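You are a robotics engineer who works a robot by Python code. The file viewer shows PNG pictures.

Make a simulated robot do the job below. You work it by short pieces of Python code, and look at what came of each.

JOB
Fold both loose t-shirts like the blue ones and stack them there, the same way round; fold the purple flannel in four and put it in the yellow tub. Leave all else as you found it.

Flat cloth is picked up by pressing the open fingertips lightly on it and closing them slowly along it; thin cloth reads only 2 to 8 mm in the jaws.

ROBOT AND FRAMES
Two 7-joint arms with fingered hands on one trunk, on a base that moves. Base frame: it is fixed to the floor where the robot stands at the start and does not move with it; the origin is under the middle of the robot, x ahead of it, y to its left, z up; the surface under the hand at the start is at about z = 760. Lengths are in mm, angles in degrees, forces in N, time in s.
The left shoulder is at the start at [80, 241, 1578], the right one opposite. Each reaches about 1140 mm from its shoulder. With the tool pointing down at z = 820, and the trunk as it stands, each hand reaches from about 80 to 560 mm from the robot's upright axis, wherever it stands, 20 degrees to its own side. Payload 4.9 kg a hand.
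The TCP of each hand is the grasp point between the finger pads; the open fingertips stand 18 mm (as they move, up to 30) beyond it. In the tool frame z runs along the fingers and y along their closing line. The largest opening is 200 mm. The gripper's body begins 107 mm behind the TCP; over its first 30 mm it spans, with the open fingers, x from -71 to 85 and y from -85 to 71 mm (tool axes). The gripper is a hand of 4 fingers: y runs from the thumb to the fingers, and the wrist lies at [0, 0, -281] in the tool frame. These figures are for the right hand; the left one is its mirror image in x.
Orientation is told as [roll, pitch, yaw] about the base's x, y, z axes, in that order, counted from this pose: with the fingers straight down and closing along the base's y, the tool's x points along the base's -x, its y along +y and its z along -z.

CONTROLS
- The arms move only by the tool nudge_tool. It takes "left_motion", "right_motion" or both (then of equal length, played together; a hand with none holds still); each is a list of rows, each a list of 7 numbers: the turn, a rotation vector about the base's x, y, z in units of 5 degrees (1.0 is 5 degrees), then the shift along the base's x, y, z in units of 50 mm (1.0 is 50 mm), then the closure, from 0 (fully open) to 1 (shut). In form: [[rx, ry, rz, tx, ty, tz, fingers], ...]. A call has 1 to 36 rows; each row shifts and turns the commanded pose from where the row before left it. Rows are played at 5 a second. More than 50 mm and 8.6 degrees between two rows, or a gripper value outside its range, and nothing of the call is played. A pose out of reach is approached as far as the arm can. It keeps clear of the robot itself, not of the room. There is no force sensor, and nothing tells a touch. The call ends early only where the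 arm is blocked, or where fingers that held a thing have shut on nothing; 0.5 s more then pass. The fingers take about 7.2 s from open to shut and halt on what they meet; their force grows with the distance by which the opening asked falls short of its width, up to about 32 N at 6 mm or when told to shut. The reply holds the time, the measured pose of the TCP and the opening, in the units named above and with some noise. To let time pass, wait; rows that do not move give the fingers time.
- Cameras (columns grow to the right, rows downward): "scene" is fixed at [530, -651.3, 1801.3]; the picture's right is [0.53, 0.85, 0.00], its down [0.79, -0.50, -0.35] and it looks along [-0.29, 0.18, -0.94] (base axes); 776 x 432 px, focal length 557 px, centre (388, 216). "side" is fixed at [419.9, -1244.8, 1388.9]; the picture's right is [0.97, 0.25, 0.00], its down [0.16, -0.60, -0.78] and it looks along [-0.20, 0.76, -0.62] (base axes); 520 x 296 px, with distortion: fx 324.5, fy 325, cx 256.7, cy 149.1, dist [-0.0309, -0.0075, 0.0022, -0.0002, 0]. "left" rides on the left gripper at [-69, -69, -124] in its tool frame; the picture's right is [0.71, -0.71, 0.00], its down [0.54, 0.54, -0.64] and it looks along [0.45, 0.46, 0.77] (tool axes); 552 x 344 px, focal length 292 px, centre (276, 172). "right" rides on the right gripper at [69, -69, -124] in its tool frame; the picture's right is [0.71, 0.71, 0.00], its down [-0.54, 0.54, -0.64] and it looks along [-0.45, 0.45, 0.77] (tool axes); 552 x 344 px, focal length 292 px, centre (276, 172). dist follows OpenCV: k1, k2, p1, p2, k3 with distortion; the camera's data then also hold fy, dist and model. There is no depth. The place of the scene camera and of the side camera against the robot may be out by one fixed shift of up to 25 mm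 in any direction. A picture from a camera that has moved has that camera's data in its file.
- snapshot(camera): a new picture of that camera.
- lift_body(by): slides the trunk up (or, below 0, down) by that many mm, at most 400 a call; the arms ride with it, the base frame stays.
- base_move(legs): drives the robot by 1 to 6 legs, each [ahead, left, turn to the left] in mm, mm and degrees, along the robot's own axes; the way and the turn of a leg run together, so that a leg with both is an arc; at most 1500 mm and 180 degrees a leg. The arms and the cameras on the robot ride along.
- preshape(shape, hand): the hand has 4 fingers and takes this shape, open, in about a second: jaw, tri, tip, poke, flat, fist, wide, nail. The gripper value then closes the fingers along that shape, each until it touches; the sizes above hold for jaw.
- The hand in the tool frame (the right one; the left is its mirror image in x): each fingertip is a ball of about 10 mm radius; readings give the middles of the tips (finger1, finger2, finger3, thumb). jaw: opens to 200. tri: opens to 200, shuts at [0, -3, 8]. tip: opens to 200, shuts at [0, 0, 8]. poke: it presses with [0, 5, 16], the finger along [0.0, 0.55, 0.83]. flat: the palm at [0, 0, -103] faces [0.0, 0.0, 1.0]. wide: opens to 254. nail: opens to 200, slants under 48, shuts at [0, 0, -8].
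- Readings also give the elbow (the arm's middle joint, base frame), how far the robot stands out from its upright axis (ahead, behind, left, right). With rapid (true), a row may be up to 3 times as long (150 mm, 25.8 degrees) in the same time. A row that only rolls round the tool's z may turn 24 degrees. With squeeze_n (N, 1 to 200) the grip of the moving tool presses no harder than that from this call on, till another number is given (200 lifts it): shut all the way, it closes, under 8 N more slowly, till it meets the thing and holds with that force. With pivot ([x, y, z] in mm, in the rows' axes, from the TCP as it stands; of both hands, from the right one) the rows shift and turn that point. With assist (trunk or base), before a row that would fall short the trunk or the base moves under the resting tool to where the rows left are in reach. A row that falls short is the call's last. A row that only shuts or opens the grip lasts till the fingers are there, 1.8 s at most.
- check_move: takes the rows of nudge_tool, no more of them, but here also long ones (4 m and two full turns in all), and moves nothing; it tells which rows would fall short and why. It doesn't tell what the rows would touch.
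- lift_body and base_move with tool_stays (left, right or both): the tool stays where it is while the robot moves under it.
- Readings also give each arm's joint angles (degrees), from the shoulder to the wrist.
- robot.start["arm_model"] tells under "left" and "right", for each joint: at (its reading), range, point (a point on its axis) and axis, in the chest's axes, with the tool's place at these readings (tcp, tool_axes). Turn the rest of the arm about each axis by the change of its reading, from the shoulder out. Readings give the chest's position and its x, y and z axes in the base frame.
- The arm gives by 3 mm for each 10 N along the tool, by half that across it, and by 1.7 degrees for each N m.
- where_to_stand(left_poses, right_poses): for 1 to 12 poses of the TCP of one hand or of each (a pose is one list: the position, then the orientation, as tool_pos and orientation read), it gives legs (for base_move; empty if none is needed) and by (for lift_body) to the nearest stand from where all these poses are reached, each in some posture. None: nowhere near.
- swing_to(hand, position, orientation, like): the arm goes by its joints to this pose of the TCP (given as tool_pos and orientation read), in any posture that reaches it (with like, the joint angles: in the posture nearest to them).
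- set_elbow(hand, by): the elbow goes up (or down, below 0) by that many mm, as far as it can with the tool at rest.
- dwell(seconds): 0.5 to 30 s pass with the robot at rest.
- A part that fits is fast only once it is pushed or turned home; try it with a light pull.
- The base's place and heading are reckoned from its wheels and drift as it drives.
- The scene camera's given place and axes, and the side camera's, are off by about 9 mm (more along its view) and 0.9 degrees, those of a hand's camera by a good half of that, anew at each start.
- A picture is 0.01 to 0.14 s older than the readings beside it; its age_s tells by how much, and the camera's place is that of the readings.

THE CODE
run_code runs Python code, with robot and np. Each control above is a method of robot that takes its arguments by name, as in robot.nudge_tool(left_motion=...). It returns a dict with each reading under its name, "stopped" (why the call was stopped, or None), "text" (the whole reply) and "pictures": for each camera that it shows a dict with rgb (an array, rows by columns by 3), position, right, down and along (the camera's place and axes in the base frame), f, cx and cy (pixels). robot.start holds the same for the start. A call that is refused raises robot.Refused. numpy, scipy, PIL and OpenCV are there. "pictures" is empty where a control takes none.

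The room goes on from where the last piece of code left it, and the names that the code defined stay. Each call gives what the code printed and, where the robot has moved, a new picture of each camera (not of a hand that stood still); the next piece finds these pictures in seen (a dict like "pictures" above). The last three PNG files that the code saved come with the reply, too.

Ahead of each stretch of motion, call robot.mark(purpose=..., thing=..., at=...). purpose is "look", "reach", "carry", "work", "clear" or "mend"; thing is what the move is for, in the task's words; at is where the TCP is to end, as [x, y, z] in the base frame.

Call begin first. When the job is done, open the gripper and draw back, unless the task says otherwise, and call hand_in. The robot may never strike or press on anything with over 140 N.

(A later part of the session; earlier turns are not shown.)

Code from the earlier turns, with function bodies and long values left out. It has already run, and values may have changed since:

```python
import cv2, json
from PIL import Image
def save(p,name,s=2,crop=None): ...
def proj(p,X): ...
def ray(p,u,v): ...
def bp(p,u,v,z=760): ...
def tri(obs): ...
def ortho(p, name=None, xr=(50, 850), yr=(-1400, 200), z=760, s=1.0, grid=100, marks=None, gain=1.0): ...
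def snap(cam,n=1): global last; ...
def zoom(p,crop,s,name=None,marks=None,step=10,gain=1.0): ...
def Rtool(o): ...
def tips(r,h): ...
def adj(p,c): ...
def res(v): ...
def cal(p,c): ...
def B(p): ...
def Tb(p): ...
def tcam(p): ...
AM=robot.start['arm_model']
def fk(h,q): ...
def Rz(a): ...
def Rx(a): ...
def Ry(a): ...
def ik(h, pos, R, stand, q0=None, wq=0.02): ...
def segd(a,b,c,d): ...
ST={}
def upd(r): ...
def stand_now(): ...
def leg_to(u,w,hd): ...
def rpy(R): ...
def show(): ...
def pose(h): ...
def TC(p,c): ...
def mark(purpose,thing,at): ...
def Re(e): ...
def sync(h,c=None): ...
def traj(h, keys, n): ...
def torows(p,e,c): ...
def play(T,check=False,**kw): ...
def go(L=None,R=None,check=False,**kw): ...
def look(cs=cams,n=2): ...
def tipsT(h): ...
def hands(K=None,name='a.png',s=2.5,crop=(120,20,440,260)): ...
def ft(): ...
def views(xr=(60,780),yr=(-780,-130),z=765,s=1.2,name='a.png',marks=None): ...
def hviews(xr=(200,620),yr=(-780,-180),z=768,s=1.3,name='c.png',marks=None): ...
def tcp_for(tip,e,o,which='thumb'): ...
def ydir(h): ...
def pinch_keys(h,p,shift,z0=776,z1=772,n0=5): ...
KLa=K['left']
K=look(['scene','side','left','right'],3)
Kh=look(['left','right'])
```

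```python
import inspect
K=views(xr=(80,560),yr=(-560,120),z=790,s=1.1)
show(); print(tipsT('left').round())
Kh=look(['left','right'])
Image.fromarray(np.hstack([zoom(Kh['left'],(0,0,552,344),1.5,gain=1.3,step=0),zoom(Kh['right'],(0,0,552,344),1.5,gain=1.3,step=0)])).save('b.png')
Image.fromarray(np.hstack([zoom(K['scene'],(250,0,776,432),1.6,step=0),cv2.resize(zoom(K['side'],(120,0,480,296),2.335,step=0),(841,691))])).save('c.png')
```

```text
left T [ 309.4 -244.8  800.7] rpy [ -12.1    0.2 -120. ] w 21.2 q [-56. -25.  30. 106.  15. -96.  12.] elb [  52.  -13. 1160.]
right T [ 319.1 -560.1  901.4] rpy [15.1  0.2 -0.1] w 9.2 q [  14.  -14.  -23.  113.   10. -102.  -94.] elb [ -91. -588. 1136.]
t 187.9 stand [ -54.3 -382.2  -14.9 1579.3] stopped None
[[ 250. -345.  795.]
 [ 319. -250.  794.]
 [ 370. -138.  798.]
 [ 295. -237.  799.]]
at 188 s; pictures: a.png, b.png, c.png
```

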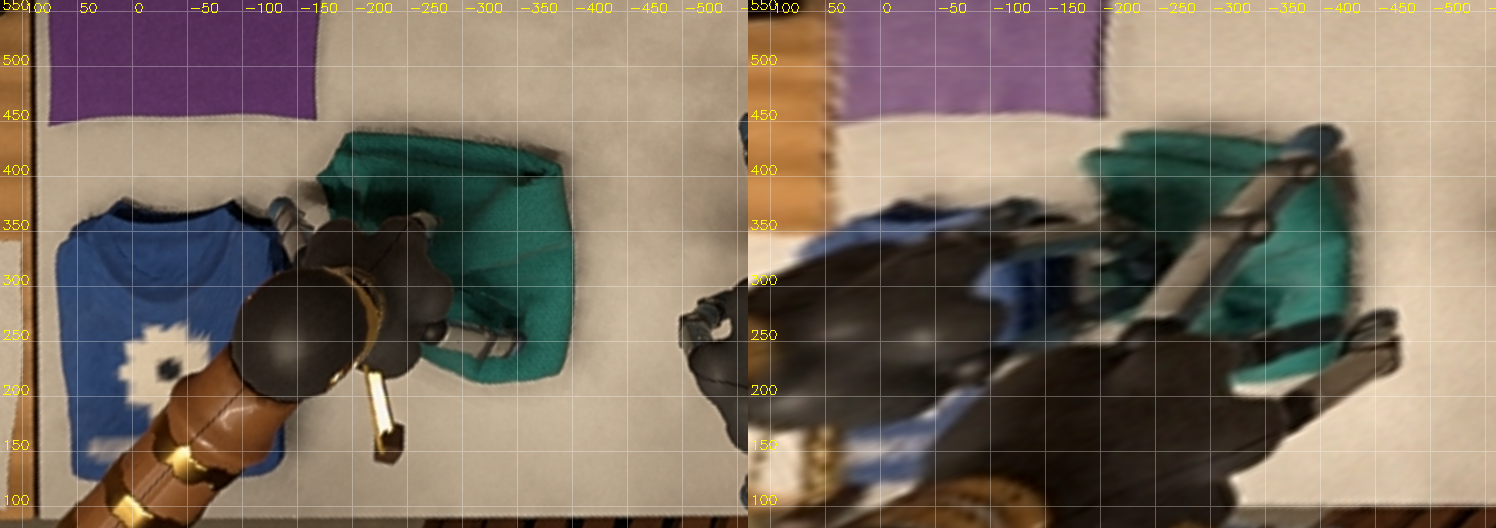

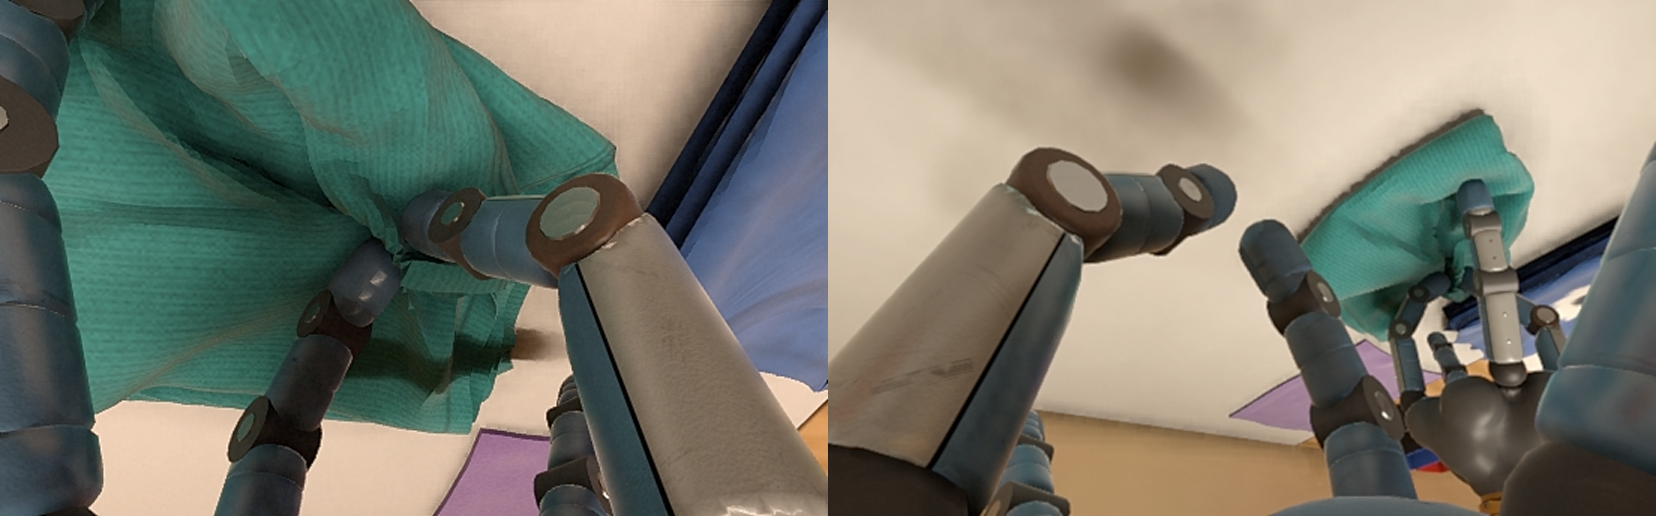

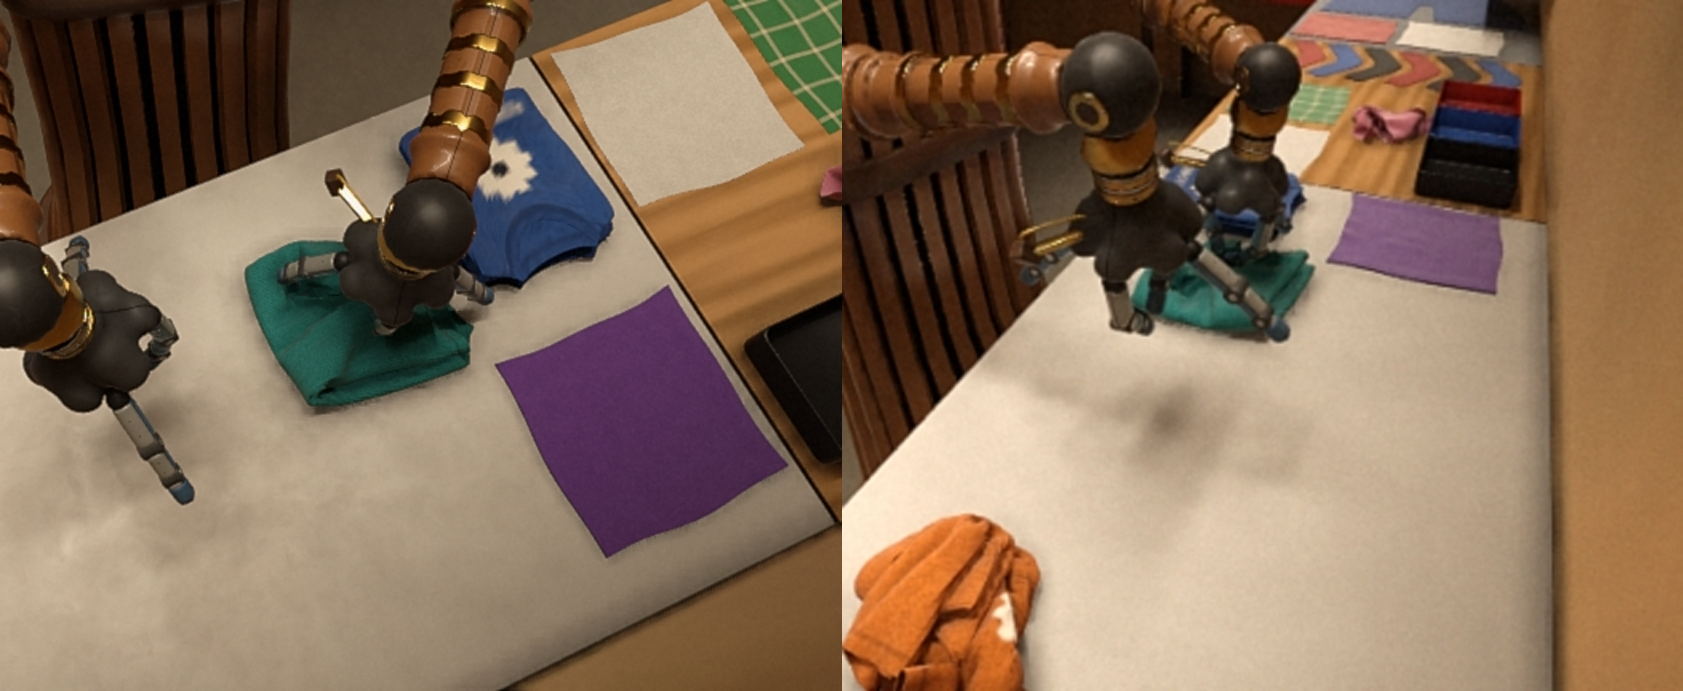

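```python
mark('work','green t-shirt hem corner',(275,-215,850))
go(L=[(4,(298,-236,835),(-2,0,-120),1.0),(8,(275,-215,850),(10,0,-120),1.0)])
show()
K=views(xr=(80,560),yr=(-560,120),z=790,s=1.1)
Kh=look(['left','right'])
Image.fromarray(np.hstack([zoom(Kh['left'],(0,0,552,344),1.5,gain=1.3,step=0),zoom(Kh['right'],(300,50,552,260),2.457,gain=1.3,step=0)[:516]])).save('b.png')
```

```text
left max step mm/deg 12.3 4.0 rows 8
left err [ 0.9  0.9 -0.3]
left T [ 275.9 -214.1  849.7] rpy [  10.     0.1 -119.9] w 11.6 q [-48. -46.  18. 124.   9. -70.  20.] elb [ -37.   98. 1239.]
right T [ 319.1 -559.8  901.4] rpy [15.1  0.2 -0.1] w 9.2 q [  14.  -13.  -23.  113.   10. -103.  -94.] elb [ -91. -589. 1135.]
t 190.9 stand [ -54.3 -382.2  -14.9 1578.7] stopped None
left T [ 275.9 -214.1  849.7] rpy [  10.     0.1 -119.9] w 11.6 q [-48. -46.  18. 124.   9. -70.  20.] elb [ -37.   98. 1239.]
right T [ 319.1 -559.8  901.4] rpy [15.1  0.2 -0.1] w 9.2 q [  14.  -13.  -23.  113.   10. -103.  -94.] elb [ -91. -589. 1135.]
t 190.9 stand [ -54.3 -382.2  -14.9 1578.7] stopped None
at 192 s; pictures: scene, left, side, a.png, b.png
```

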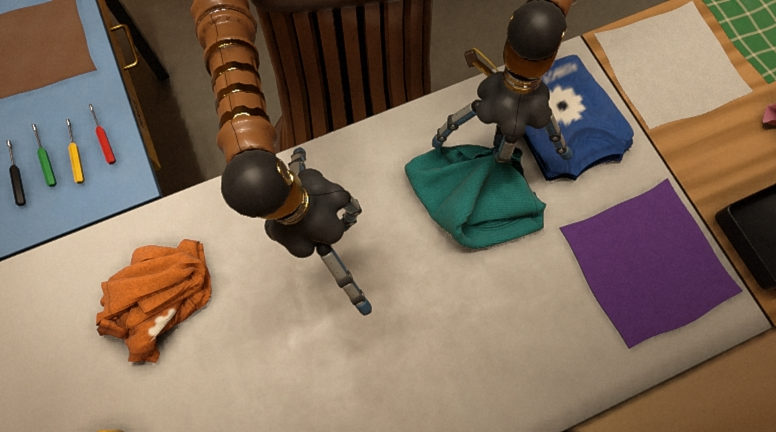

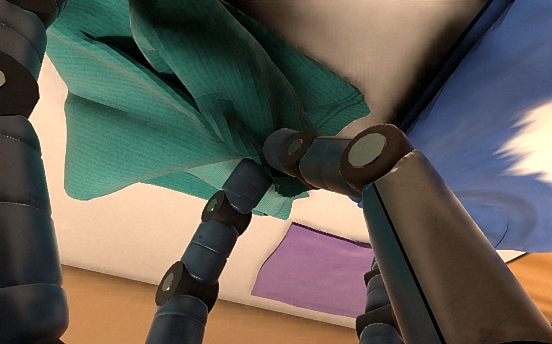

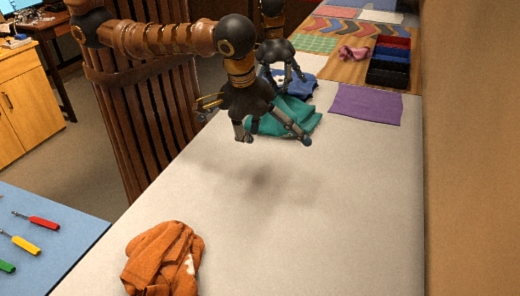

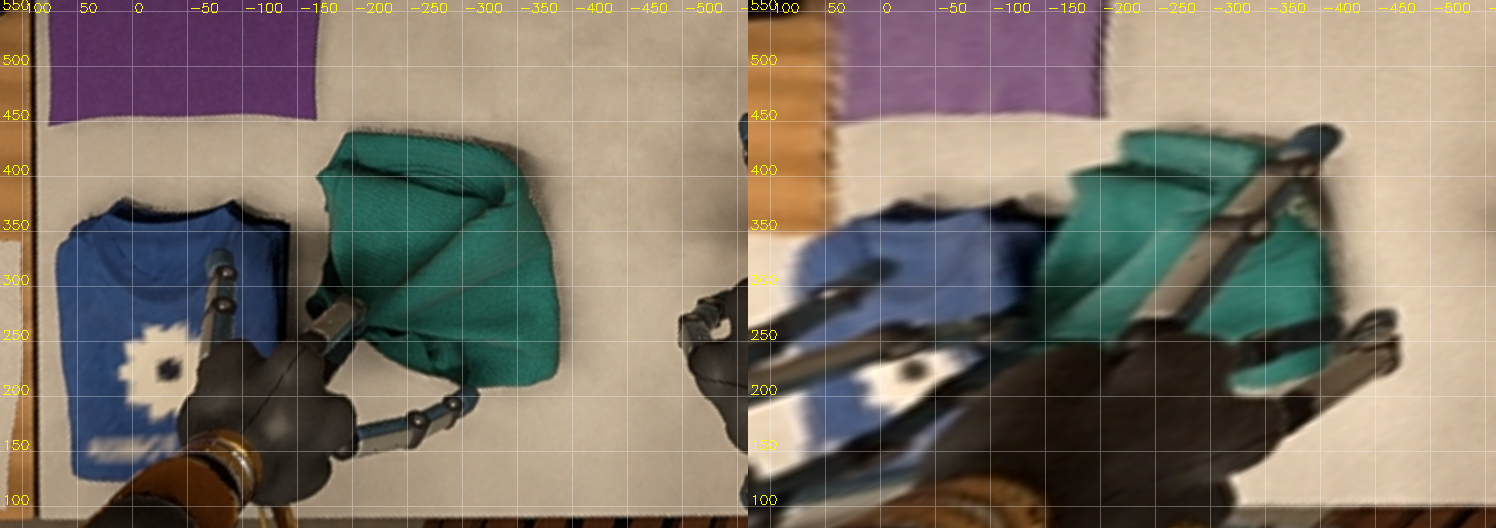

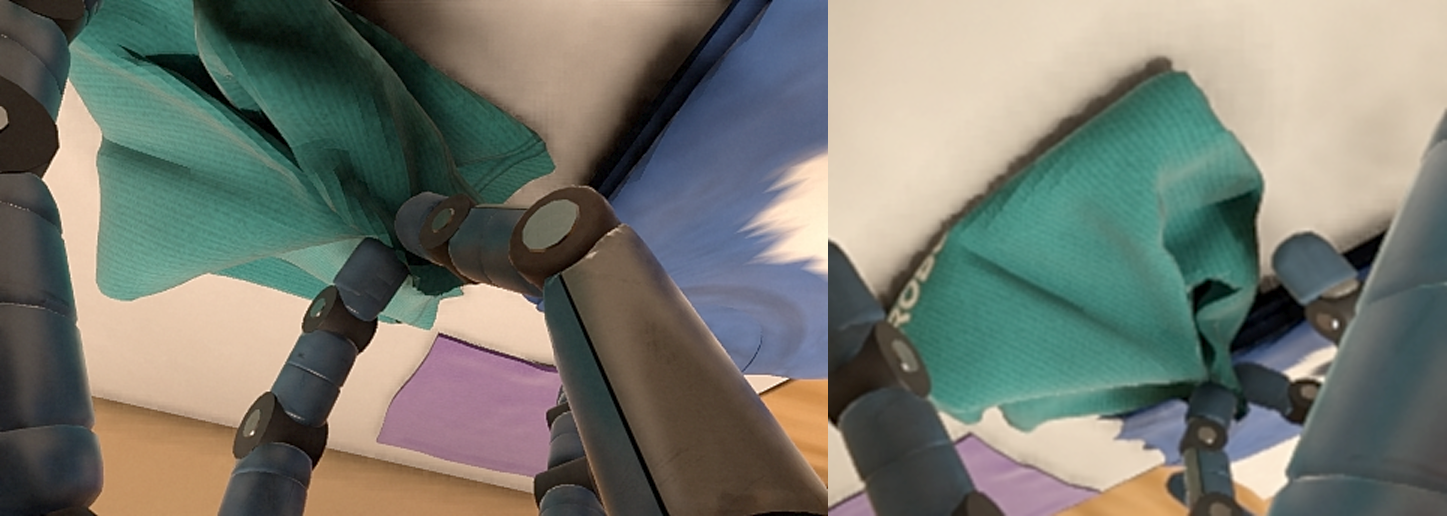

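```python
mark('mend','green t-shirt hem half',(315,-262,815))
go(L=[(5,(305,-250,848),(0,0,-120),1.0),(9,(315,-262,815),(-5,0,-120),1.0)])
K=views(xr=(80,560),yr=(-560,120),z=785,s=1.1)
Kh=look(['left','right'])
Image.fromarray(np.hstack([zoom(Kh['left'],(0,0,552,344),1.5,gain=1.3,step=0),zoom(Kh['right'],(300,50,552,260),2.457,gain=1.3,step=0)[:516]])).save('b.png')
print([k for k in robot.start.keys()])
print(robot.start['text'][:3000])
```

```text
left max step mm/deg 12.4 2.6 rows 9
left err [ 0.8  0.3 -0.1]
left T [ 315.8 -261.7  814.9] rpy [  -5.1    0.  -120. ] w 12.0 q [-55. -28.  27. 111.  13. -91.  15.] elb [  40.    1. 1166.]
right T [ 319.1 -560.1  901.3] rpy [15.1  0.2 -0.1] w 9.2 q [  14.  -14.  -23.  113.   10. -103.  -94.] elb [ -91. -588. 1135.]
t 194.5 stand [ -54.3 -382.2  -14.9 1578.5] stopped None
['stopped', 'text', 't', 'left_tool_pos', 'left_orientation', 'left_width', 'left_shape', 'left_fingertips', 'left_joint angles', 'left_elbow', 'right_tool_pos', 'right_orientation', 'right_width', 'right_shape', 'right_fingertips', 'right_joint angles', 'right_elbow', 'trunk travel left (down, up)', 'robot x, y, heading', 'stands out', 'chest position', 'chest axes', 'pictures', 'arm_model']
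t: 0.0
left_tool_pos: [579.6, -93.2, 1015.7]
left_orientation: [0.0, 0.1, 0.0]
left_width: 200.0
left_shape: jaw
left_fingertips: [[-109.6, 0.1, 7.6], [0.3, 109.8, 8.2], [110.7, -0.5, 8.1], [0.0, -110.3, 7.4]]
left_joint angles: [-35.5, 21.3, 2.3, 91.5, -0.9, -112.7, 123.0]
left_elbow: [244.0, 126.0, 1177.0]
right_tool_pos: [354.8, -524.3, 978.7]
right_orientation: [0.0, 0.0, 0.0]
right_width: 200.0
right_shape: jaw
right_fingertips: [[109.0, 0.1, 7.4], [0.4, 109.0, 6.9], [-108.7, 0.1, 7.8], [0.3, -110.7, 7.5]]
right_joint angles: [20.1, -6.2, 24.0, 119.9, 2.8, -114.1, -132.8]
right_elbow: [64.0, -253.0, 1130.0]
trunk travel left (down, up): [-596.0, 244.0]
robot x, y, heading: [-2.7, 0.6, -0.1]
stands out: [700.0, 300.0, 350.0, 640.0]
chest position: [4.3, -2.7, 1578.3]
chest axes: [[1.0, 0.0, -0.0027], [0.0, 1.0, 0.0017], [0.0027, -0.0017, 1.0]]
at 195 s; pictures: scene, left, side, a.png, b.png
```

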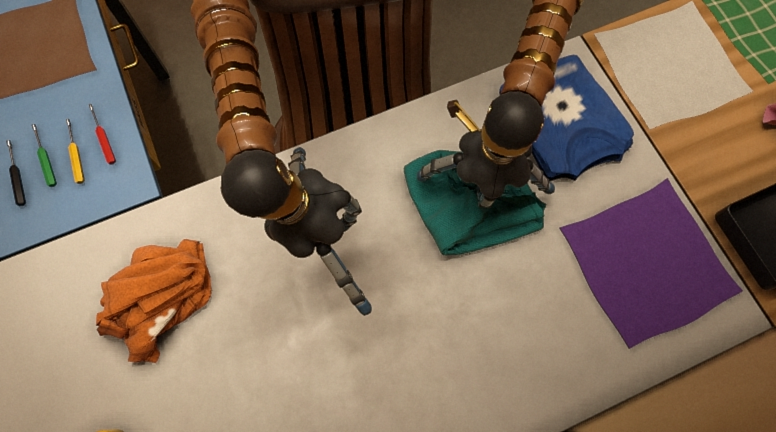

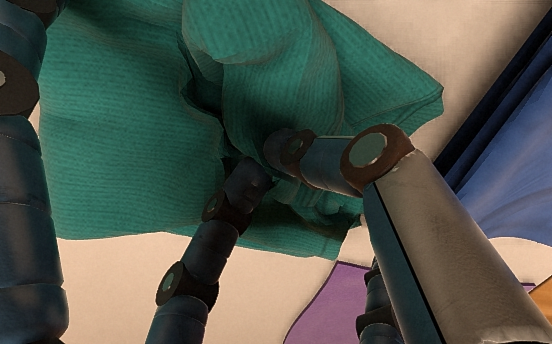

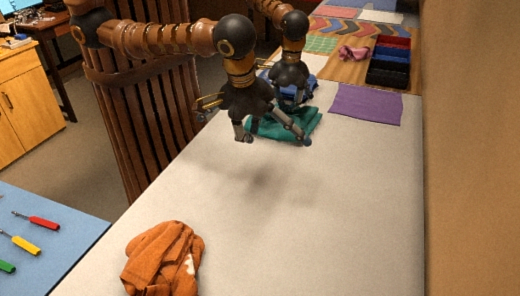

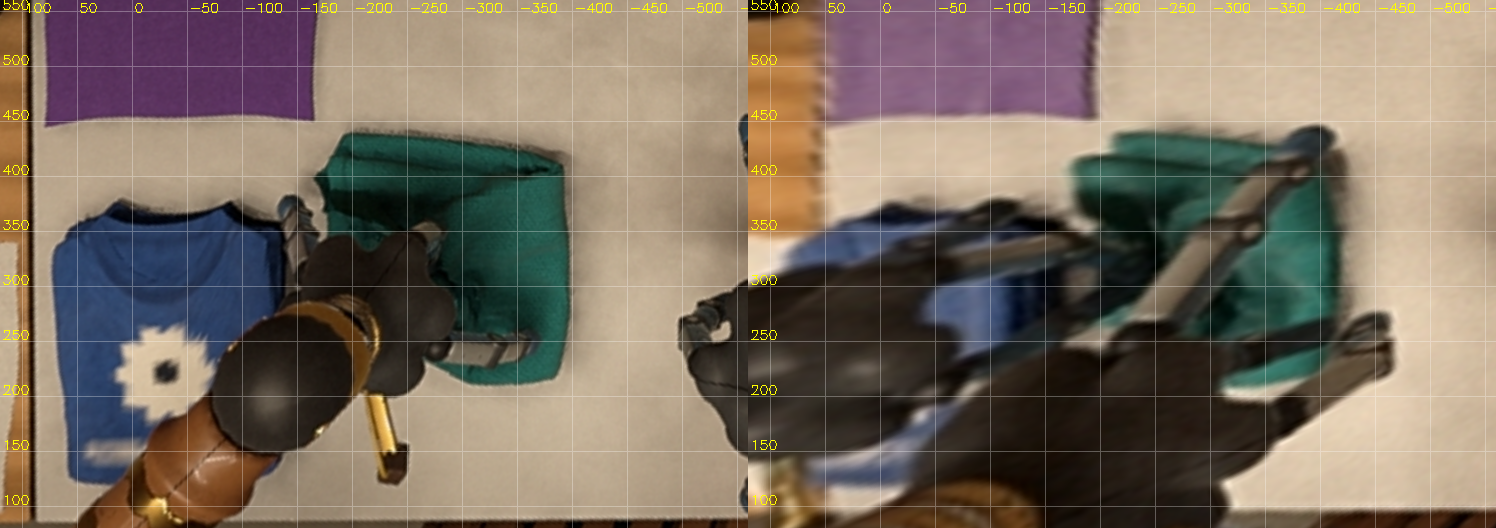

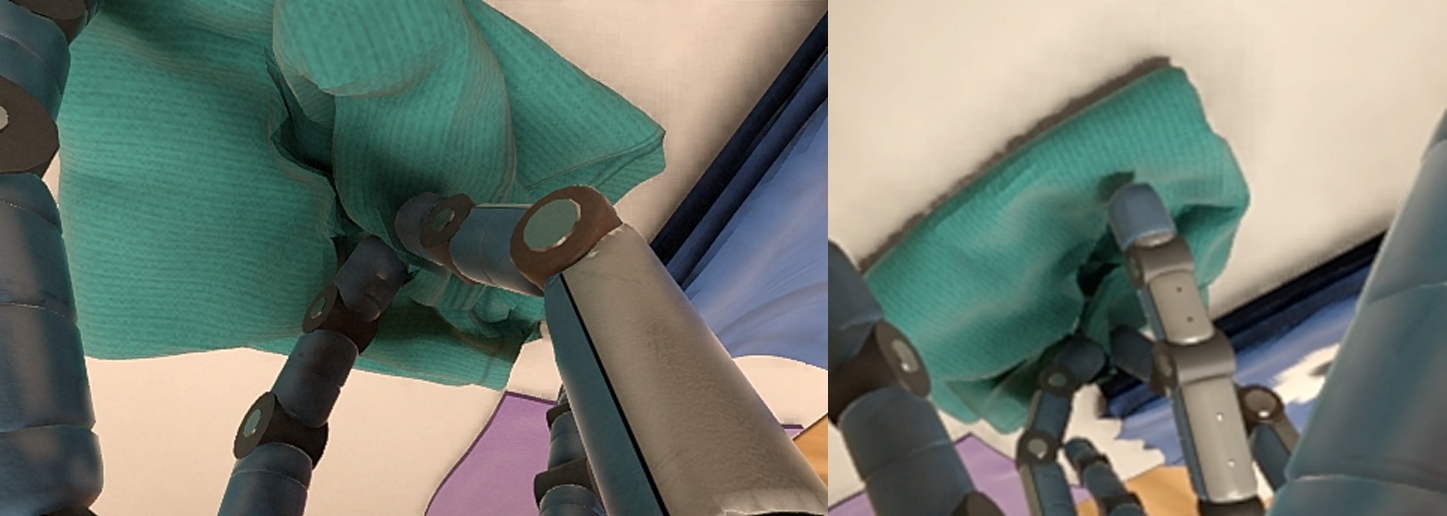

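```python
p,R=pose('left'); c=Kh['left']
def ray(c,u,v):
    d=np.array(c['along'])+np.array(c['right'])*(u-c['cx'])/c['f']+np.array(c['down'])*(v-c['cy'])/c['f']
    return np.array(c['position']),d
for nm,(u,v) in dict(th_kn=(371,149),th_d=(297,146),f2_kn=(171,283),f2_d=(213,207)).items():
    o,d=ray(c,u,v); o=R.T@(o-p); d=R.T@d
    t=(-12-o[0])/d[0]; print(nm,(o+t*d).round())
print(ST['left_fingertips'])
```

```text
th_kn [-12. -58. -50.]
th_d [-12. -31. -21.]
f2_kn [-12.  46. -50.]
f2_d [-12.  24. -18.]
[[-114.9, -0.2, 5.8], [-0.2, 9.0, 3.6], [123.3, -0.1, 3.0], [0.5, -11.1, 6.2]]
at 195 s; pictures: none, as the robot has not moved
```

```python
def handpts(h,p,e,c,grip=False):
    o=200*(1-c); sx=1 if h=='right' else -1; P=[]
    def seg(a,b,r,n=4):
        for t in np.linspace(0,1,n): P.append(np.r_[np.array(a)*(1-t)+np.array(b)*t,r])
    for s in(-1,1):
        t=(0,s*(10+o/2),8); k=(0,s*(52+o*0.36),-50); b=(0,s*52,-130)
        seg(t,k,12); seg(k,b,14)
        ts=(s*118,0,6) if grip else (s*146,0,-12); ks=(s*118,0,-58) if grip else (s*128,0,-70)
        seg(ts,ks,12); seg(ks,(s*52,0,-130),14)
    P.append([0,0,-140,70]); seg((0,0,-180),(0,0,-281),52,3); seg((sx*69,-69,-124),(sx*85,-85,-145),24,2); seg((sx*85,-85,-145),(sx*30,-30,-200),14,3)
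    P=np.array(P,float); P[:,:3]=P[:,:3]@Re(e).T+p; return P
def clear(L=None,R=None,grip=(False,False),arms=True,stand=None,verbose=True):
    K={'left':L,'right':R}; n=max(k[-1][0] for k in K.values() if k)
    T={h:traj(h,K[h] or [(n,None,None,None)],n) for h in K}
    st=stand or stand_now(); q={h:np.array(ST[h+'_joint angles'],float) for h in K}; out=[]
    for i in range(n+1):
        H={}; er={}
        for j,h in enumerate(K):
            H[h]=handpts(h,T[h][0][i],T[h][1][i],T[h][2][i],grip[j])
        zmin=[(H[h][:,2]-H[h][:,3]).min() for h in K]
        if arms:
            for h in K:
                q[h],er[h],pts=ik(h,T[h][0][i],Re(T[h][1][i]),st,q[h])
                A=[np.r_[pts[1]*(1-t)+pts[2]*t,55] for t in np.linspace(0,1,8)]+[np.r_[pts[0]*(1-t)+pts[1]*t,60] for t in np.linspace(0.2,1,6)]
                H[h]=np.vstack([H[h],A])
        a,b=H['left'],H['right']; D=np.linalg.norm(a[:,None,:3]-b[None,:,:3],axis=2)-a[:,None,3]-b[None,:,3]
        out.append([i,D.min(),*zmin]+([er['left'],er['right'],q['left'][5],q['left'][6],q['right'][5],q['right'][6]] if arms else []))
    out=np.array(out)
    if verbose:
        print('gap',out[:,1].round().astype(int)); print('zmin',out[:,2].min().round(),out[:,3].min().round())
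        if arms: print('ikerr',out[:,4].max().round(1),out[:,5].max().round(1),'L j6',out[:,6].min().round(),out[:,6].max().round(),'j7',out[:,7].min().round(),out[:,7].max().round(),'R j6',out[:,8].min().round(),out[:,8].max().round(),'j7',out[:,9].min().round(),out[:,9].max().round())
    return out
L=[(4,(315,-262,816),None,0.8),(9,(330,-275,880),(-10,0,-118),0.8),(20,(410,-375,850),(-28,0,-110),0.8)]
R=[(10,(205,-540,890),(22,0,-55),0.85),(20,(212,-385,850),(28,0,-70),0.8)]
clear(L,R); go(L,R,check=True)
print(AM['left']['range'],AM['right']['range'])
```

```text
gap [147 146 143 139 135 129 120 111 107 102  97  86  71  60  59  73  89  83  81  84  85]
zmin 793.0 817.0
ikerr 35.8 0.0 L j6 -114.0 -90.0 j7 11.0 20.0 R j6 -102.0 -43.0 j7 -94.0 -56.0
left max step mm/deg 19.4 2.4 rows 20
right max step mm/deg 23.0 7.7 rows 20
left hand would fall short: row 16, 17, 18 (row 16: joint 1, 6 at its end (1 is at the shoulder); short by 9.0 mm and 1.0 degrees; another posture of the arm reaches the last pose; with assist the robot looks for a place from which the rows are in reach)
left fingertips at the last pose, as now bent (base frame): [[301.0, -531.0, 845.0], [362.0, -434.0, 842.0], [413.0, -320.0, 848.0], [346.0, -425.0, 850.0]]
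right fingertips at the last pose, as now bent (base frame): [[121.0, -274.0, 863.0], [175.0, -411.0, 851.0], [183.0, -559.0, 864.0], [150.0, -417.0, 838.0]]
[[-107.0, 107.0], [-66.0, 124.0], [-147.0, 147.0], [2.0, 147.0], [-164.0, 164.0], [-115.0, 115.0], [-172.0, 172.0]] [[-107.0, 107.0], [-66.0, 124.0], [-147.0, 147.0], [2.0, 147.0], [-164.0, 164.0], [-115.0, 115.0], [-172.0, 172.0]]
at 195 s; pictures: scene, side
```

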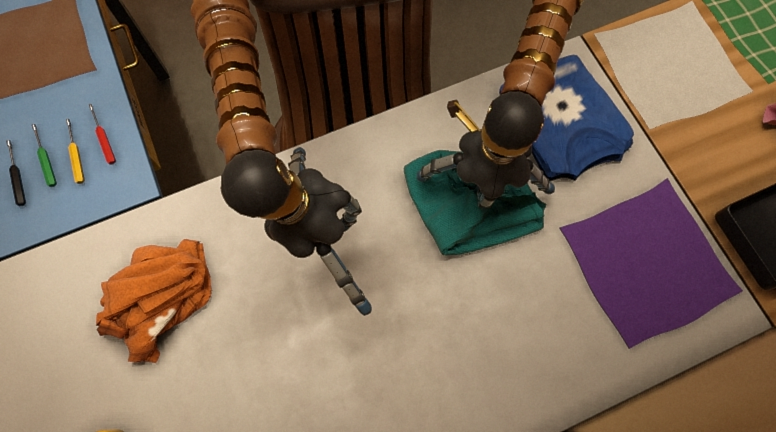

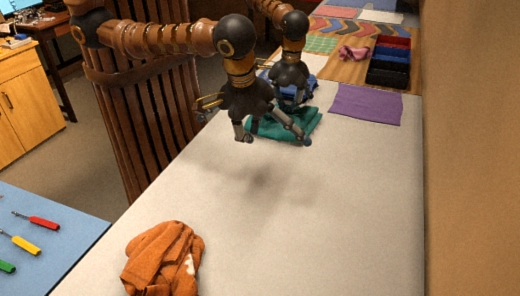

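```python
def pair(cen,ang,half,z,roll,toe=20,pitch=0):
    # ang: 0 = left hand far (+u), 90 = left hand at +w
    a=np.radians(ang); d=np.array([np.cos(a),np.sin(a),0]); c=np.array([cen[0],cen[1],z],float)
    return (c+d*half,(-roll,pitch,-90-toe+ang)),(c-d*half,(roll,pitch,-90+toe+ang))
seq=[((315,-372),0,78,780,22),((315,-330),0,80,920,18),((315,-290),15,80,1040,10),((330,-200),55,80,1075,10),((355,-33),90,80,1070,10),((330,-33),90,80,1000,12),((230,-33),90,80,890,18),((140,-33),90,80,815,22)]
def scan(st,seq,show_=False):
    q={h:np.array(ST[h+'_joint angles'],float) for h in('left','right')}; res=[]
    for s in seq:
        P=pair(*s); row=[]
        for h,(p,e) in zip(('left','right'),P):
            q[h],er,pts=ik(h,p,Re(e),st,q[h]); lo,hi=np.array(AM[h]['range']).T
            row+=[er,np.min(np.minimum(q[h]-lo,hi-q[h]))]
            if show_: print(h,q[h].round(),round(er,1),pts[1].round())
        res.append(row)
    return np.array(res)
s0=stand_now()
for dz in (0,80,140,200,240):
    r=scan((s0[0],s0[1],s0[2],1578+dz),seq); print(dz,'errL',r[:,0].round(),'mL',r[:,1].round(),'errR',r[:,2].round(),'mR',r[:,3].round())
scan((s0[0],s0[1],s0[2],1578+160),seq,True);
```

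```text
0 errL [0. 0. 0. 0. 0. 0. 0. 0.] mL [11.  1.  1.  1.  5. 13. 17. 15.] errR [0. 0. 0. 0. 0. 0. 0. 0.] mR [10.  1.  1.  9.  7. 11. 15. 17.]
80 errL [0. 0. 0. 0. 0. 0. 0. 0.] mL [23.  5.  1.  1.  4. 14. 27. 25.] errR [0. 0. 0. 0. 0. 0. 0. 0.] mR [15.  1.  1. 10.  9. 13. 18. 21.]
140 errL [0. 0. 0. 0. 0. 0. 0. 0.] mL [35. 13.  4.  2.  2. 11. 23. 32.] errR [0. 0. 0. 0. 0. 0. 0. 0.] mR [20.  1.  1. 10. 10. 14. 20. 24.]
200 errL [  7.  87. 181. 212.   0.   0.   0.   0.] mL [ 9.  1.  1.  1.  9. 17. 27. 35.] errR [0. 0. 0. 0. 0. 0. 0. 0.] mR [27.  5.  1.  8. 10. 14. 22. 28.]
240 errL [ 32.  67. 162. 193.   0.   0.   0.   0.] mL [ 9.  1.  1.  1. 14. 22. 33. 43.] errR [ 0.  0.  0.  0.  0.  0.  0. 17.] mR [33.  8.  1.  7. 10. 15. 22.  9.]
left [-29.  16.  26.  38.  -7. -75.   4.] 0.0 [ 217. -272. 1320.]
right [ 62. -44. -32.  69.  -2. -24. -72.] 0.0 [ -79. -357. 1390.]
left [-33.  -2.  21.  83.   3. -99.   7.] 0.0 [ 117. -181. 1290.]
right [ 65. -64. -31.  94. -18. -34. -71.] 0.0 [ -83. -252. 1511.]
left [ -28.  -12.   22.  110.    8. -109.   18.] 0.0 [  56. -121. 1293.]
right [ 53. -65. -47. 109. -39. -58. -57.] 0.0 [-153. -260. 1523.]
left [ -12.  -18.   29.  119.   15. -111.   38.] 0.0 [   4. -107. 1301.]
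right [ 56. -57. -62. 105. -39. -75. -86.] 0.0 [-123. -283. 1476.]
left [   2.  -13.   47.  112.   16. -110.   41.] 0.0 [  23. -126. 1296.]
right [  74.  -56.  -81.   73.  -49.  -75. -102.] 0.0 [  -4. -268. 1484.]
left [   3.  -16.   45.  103.   19. -102.   39.] 0.0 [   3. -123. 1300.]
right [  74.  -52.  -78.   67.  -44.  -69. -101.] 0.0 [  -3. -288. 1457.]
left [  6. -20.  46.  88.  24. -90.  30.] 0.0 [ -34. -122. 1308.]
right [  68.  -46.  -69.   59.  -33.  -57. -104.] 0.0 [ -38. -326. 1415.]
left [  5. -21.  51.  73.  27. -81.  19.] 0.0 [ -42. -116. 1311.]
right [  63.  -41.  -63.   49.  -25.  -47. -107.] 0.0 [ -56. -359. 1386.]
at 195 s; pictures: none, as the robot has not moved
```

```python
mark('clear','green t-shirt',(315,-262,926))
go(L=[(5,(315,-262,817),None,0.8)])
upd(robot.lift_body(by=110)); sync('left'); sync('right'); show()
K=views(xr=(80,560),yr=(-560,120),z=780,s=1.1)
Kh=look(['left','right'])
Image.fromarray(np.hstack([ortho(Kh[c],None,xr=(150,480),yr=(-460,-100),z=780,s=2,grid=50,gain=1.3) for c in Kh])).save('b.png')
L=[(16,(410,-375,850),(-24,0,-110),0.8)]
R=[(7,(215,-530,950),(20,0,-40),0.87),(16,(212,-385,850),(24,0,-70),0.8)]
clear(L,R); go(L,R,check=True)
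```

```text
left max step mm/deg 0.6 0.0 rows 5
left err [ 0.8  0.1 -0.2]
left T [ 315.8 -261.9  816.8] rpy [  -5.     0.1 -120. ] w 40.0 q [-55. -28.  27. 111.  13. -91.  15.] elb [  39.    2. 1166.]
right T [ 319.1 -560.1  901.4] rpy [15.1  0.2  0. ] w 9.2 q [  14.  -13.  -23.  113.   10. -103.  -94.] elb [ -91. -589. 1135.]
t 197.0 stand [ -54.3 -382.2  -14.9 1578.5] stopped None
left T [ 316.3 -261.9  926.6] rpy [  -5.    0. -120.] w 40.0 q [-56. -28.  27. 111.  14. -91.  15.] elb [  42.    4. 1277.]
right T [ 319.6 -559.6 1011.4] rpy [15.1  0.2 -0.1] w 9.2 q [  16.  -14.  -25.  113.   10. -103.  -95.] elb [ -90. -585. 1245.]
t 198.9 stand [ -54.3 -382.2  -14.9 1688.8] stopped None
gap [146 142 130 115 101  92  86  80  72  68  68  68  77  74  77  82  84]
zmin 818.0 818.0
ikerr 0.0 0.0 L j6 -100.0 -90.0 j7 3.0 15.0 R j6 -102.0 -36.0 j7 -94.0 -58.0
left max step mm/deg 15.4 2.0 rows 16
right max step mm/deg 26.7 7.7 rows 16
every row is in reach
left fingertips at the last pose, as now bent (base frame): [[293.0, -562.0, 862.0], [377.0, -442.0, 831.0], [429.0, -304.0, 863.0], [330.0, -417.0, 855.0]]
right fingertips at the last pose, as now bent (base frame): [[122.0, -274.0, 861.0], [175.0, -412.0, 849.0], [184.0, -559.0, 863.0], [149.0, -418.0, 837.0]]
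at 199 s; pictures: scene, right, left, side, a.png, b.png
```

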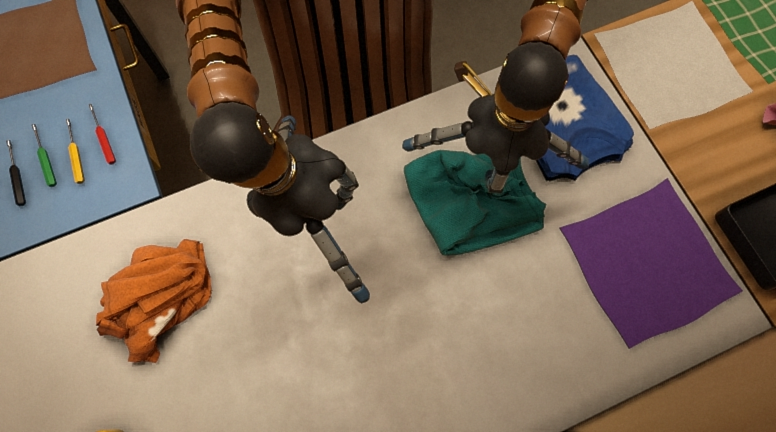

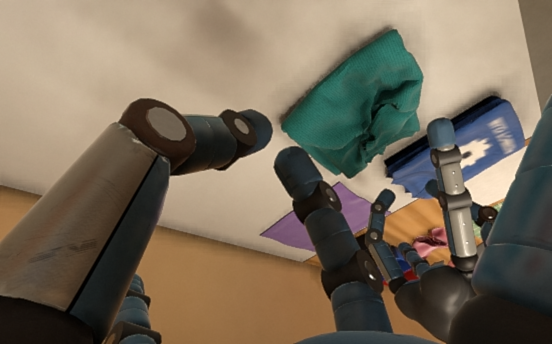

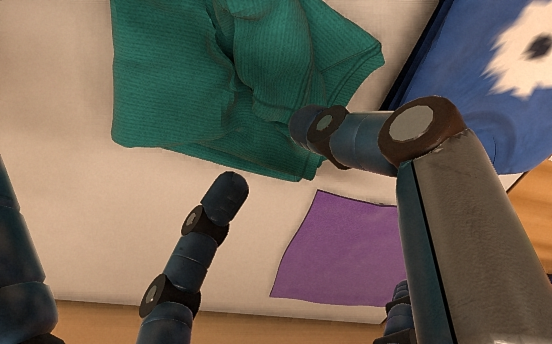

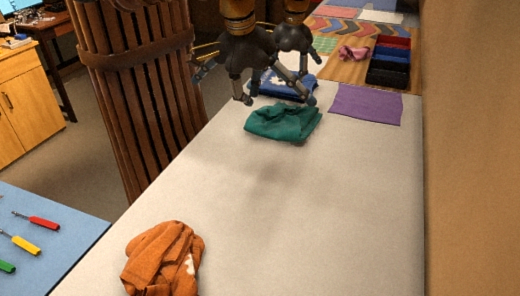

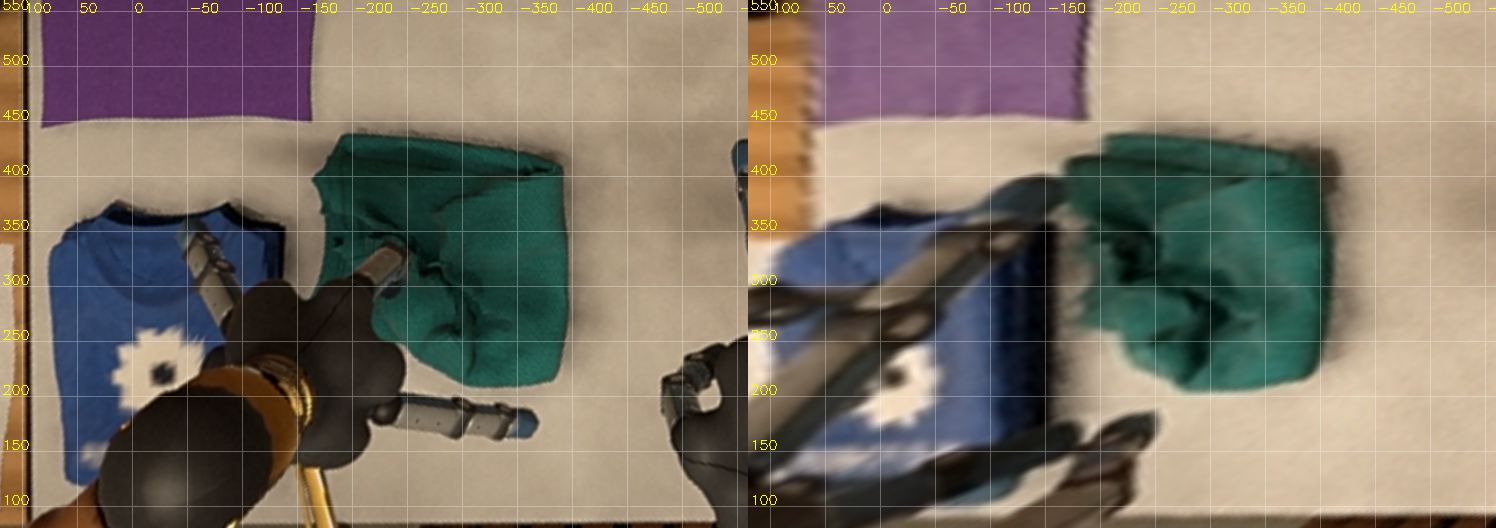

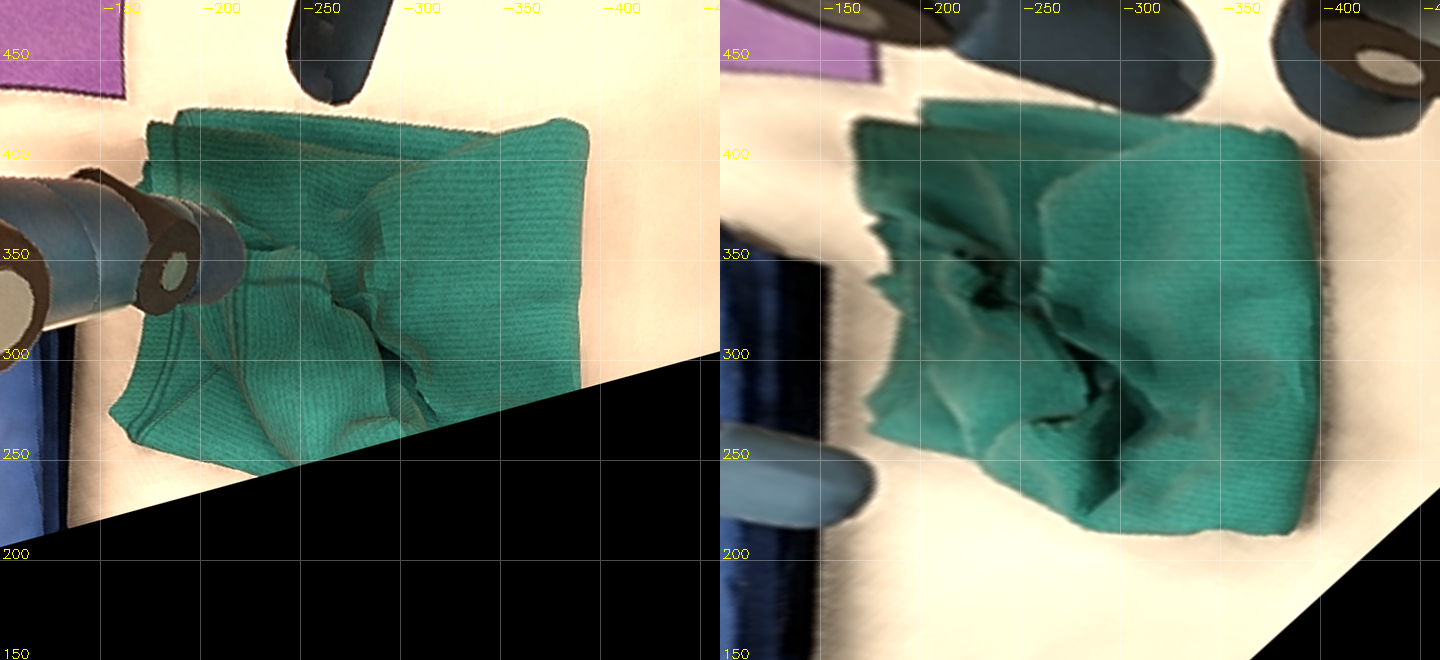

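```python
mark('reach','green t-shirt fold corners',(398,-374,830))
L=[(16,(398,-374,830),(-24,0,-110),0.8)]
R=[(7,(215,-530,945),(20,0,-40),0.87),(16,(226,-371,830),(24,0,-70),0.8)]
o=clear(L,R)
if o[:,1].min()>25:
    go(L,R)
    Kh=look(['left','right'])
    Image.fromarray(np.hstack([ortho(Kh[c],None,xr=(150,480),yr=(-460,-200),z=778,s=2.4,grid=25,gain=1.2,marks=list(tipsT(c))) for c in Kh])).save('b.png')
    print(tipsT('left').round(),tipsT('right').round())
```

```text
gap [146 142 130 115 101  92  85  78  69  61  56  52  59  51  51  55  57]
zmin 798.0 798.0
ikerr 0.0 0.0 L j6 -98.0 -90.0 j7 4.0 15.0 R j6 -102.0 -34.0 j7 -94.0 -57.0
left max step mm/deg 15.8 2.0 rows 16
right max step mm/deg 29.9 7.7 rows 16
left err [-0.2  0.1  0.1]
right err [-0.8 -0.8  0.2]
left T [ 397.8 -373.9  830.1] rpy [ -23.9    0.2 -110.1] w 40.0 q [-49.  11.  44.  64.  -7. -96.   4.] elb [ 158. -261. 1255.]
right T [ 225.2 -371.8  830.2] rpy [ 23.6  -0.2 -69.7] w 40.8 q [-10. -26. -31.  92. -19. -46.  11.] elb [-203. -601. 1272.]
t 202.9 stand [ -54.3 -382.2  -14.9 1688.5] stopped None
[[ 352. -513.  842.]
 [ 422. -382.  811.]
 [ 453. -239.  843.]
 [ 370. -363.  835.]] [[ 169. -236.  842.]
 [ 253. -361.  834.]
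 [ 271. -511.  843.]
 [ 203. -381.  811.]]
at 203 s; pictures: scene, right, left, side, b.png
```

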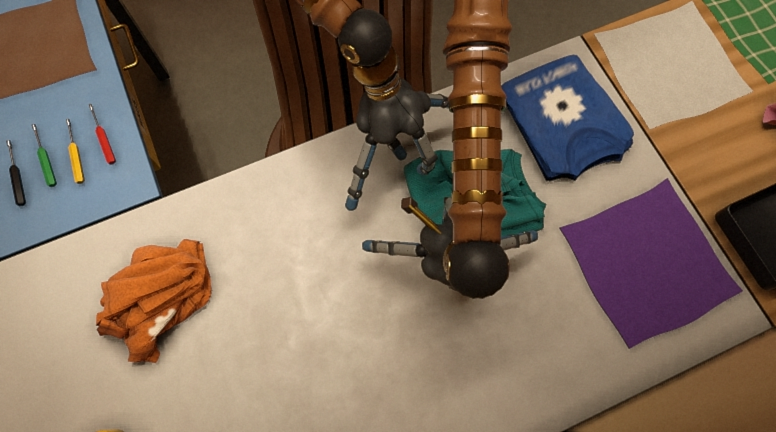

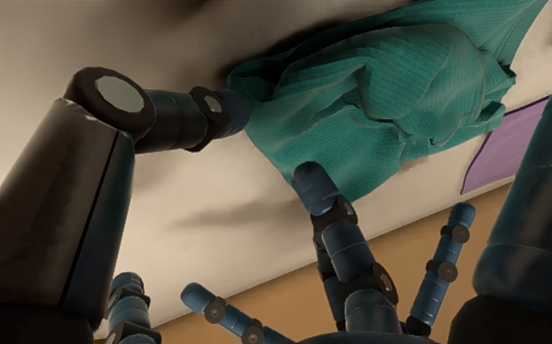

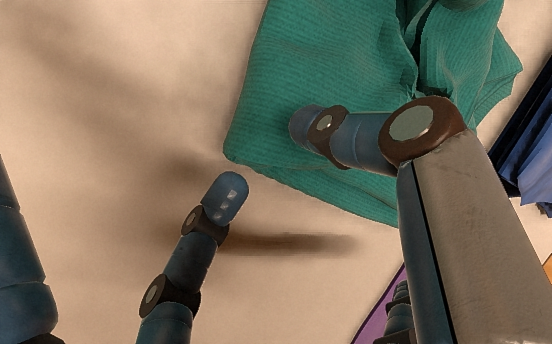

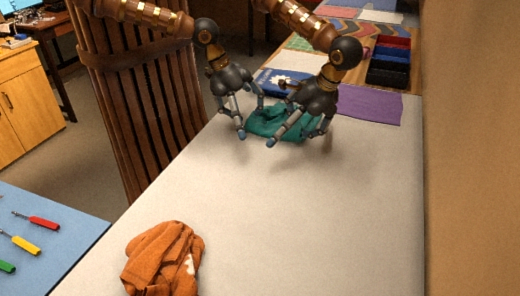

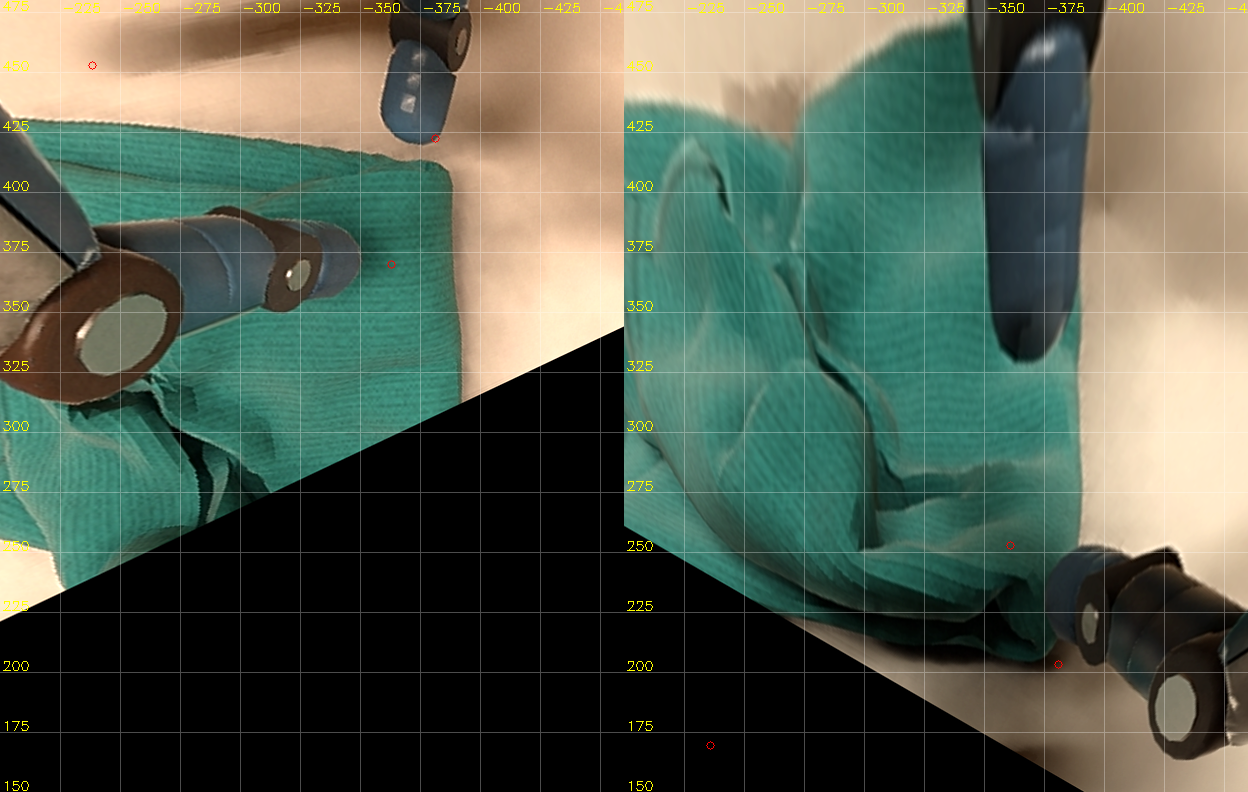

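```python
mark('reach','green t-shirt fold corners',(391,-367,783))
L=[(5,(400,-371,791),None,0.8),(8,(397,-370,787),None,0.9),(12,(392,-368,783.5),None,1.0),(15,(391,-367,783),None,1.0),(18,None,None,1.0)]
R=[(5,(223,-367,791),None,0.8),(8,(226,-366,787),None,0.9),(12,(231,-364,783.5),None,1.0),(15,(232,-363,783),None,1.0),(18,None,None,1.0)]
o=clear(L,R,arms=False)
go(L,R,squeeze_n=10)
print(tipsT('left').round(),tipsT('right').round()); ft()
Kh=hands(name='b.png',s=2.2,crop=(100,20,460,270))
```

```text
gap [57 58 59 61 62 62 61 59 56 54 51 48 46 45 45 44 44 44 44]
zmin 759.0 759.0
left max step mm/deg 11.1 0.0 rows 18
right max step mm/deg 11.1 0.0 rows 18
left err [0.3 0.4 0.2]
right err [-0.1 -0.9  0.8]
left T [ 391.3 -366.6  783.2] rpy [ -23.9    0.3 -110.1] w 26.4 q [-45.  13.  43.  53. -10. -88.   2.] elb [ 174. -271. 1261.]
right T [ 231.9 -363.9  783.8] rpy [ 23.7  -0.2 -69.7] w 0.0 q [ -8. -22. -34.  81. -20. -40.  15.] elb [-172. -596. 1261.]
t 207.0 stand [ -54.3 -382.2  -14.9 1688.5] stopped None
[[ 350. -475.  777.]
 [ 400. -369.  777.]
 [ 428. -257.  778.]
 [ 376. -360.  786.]] [[ 191. -249.  780.]
 [ 246. -358.  780.]
 [ 276. -479.  781.]
 [ 228. -366.  772.]]
tips L [-116.     0.7    5.9    0.8   10.9    1.9  115.8   -1.3    6.4    0.5  -16.2    4.4] 
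tips R [ 121.8    0.4    3.9    0.3   12.3    9.8 -123.2    0.     3.8   -0.4   -9.1    9.2]
at 207 s; pictures: scene, right, left, side, b.png
```

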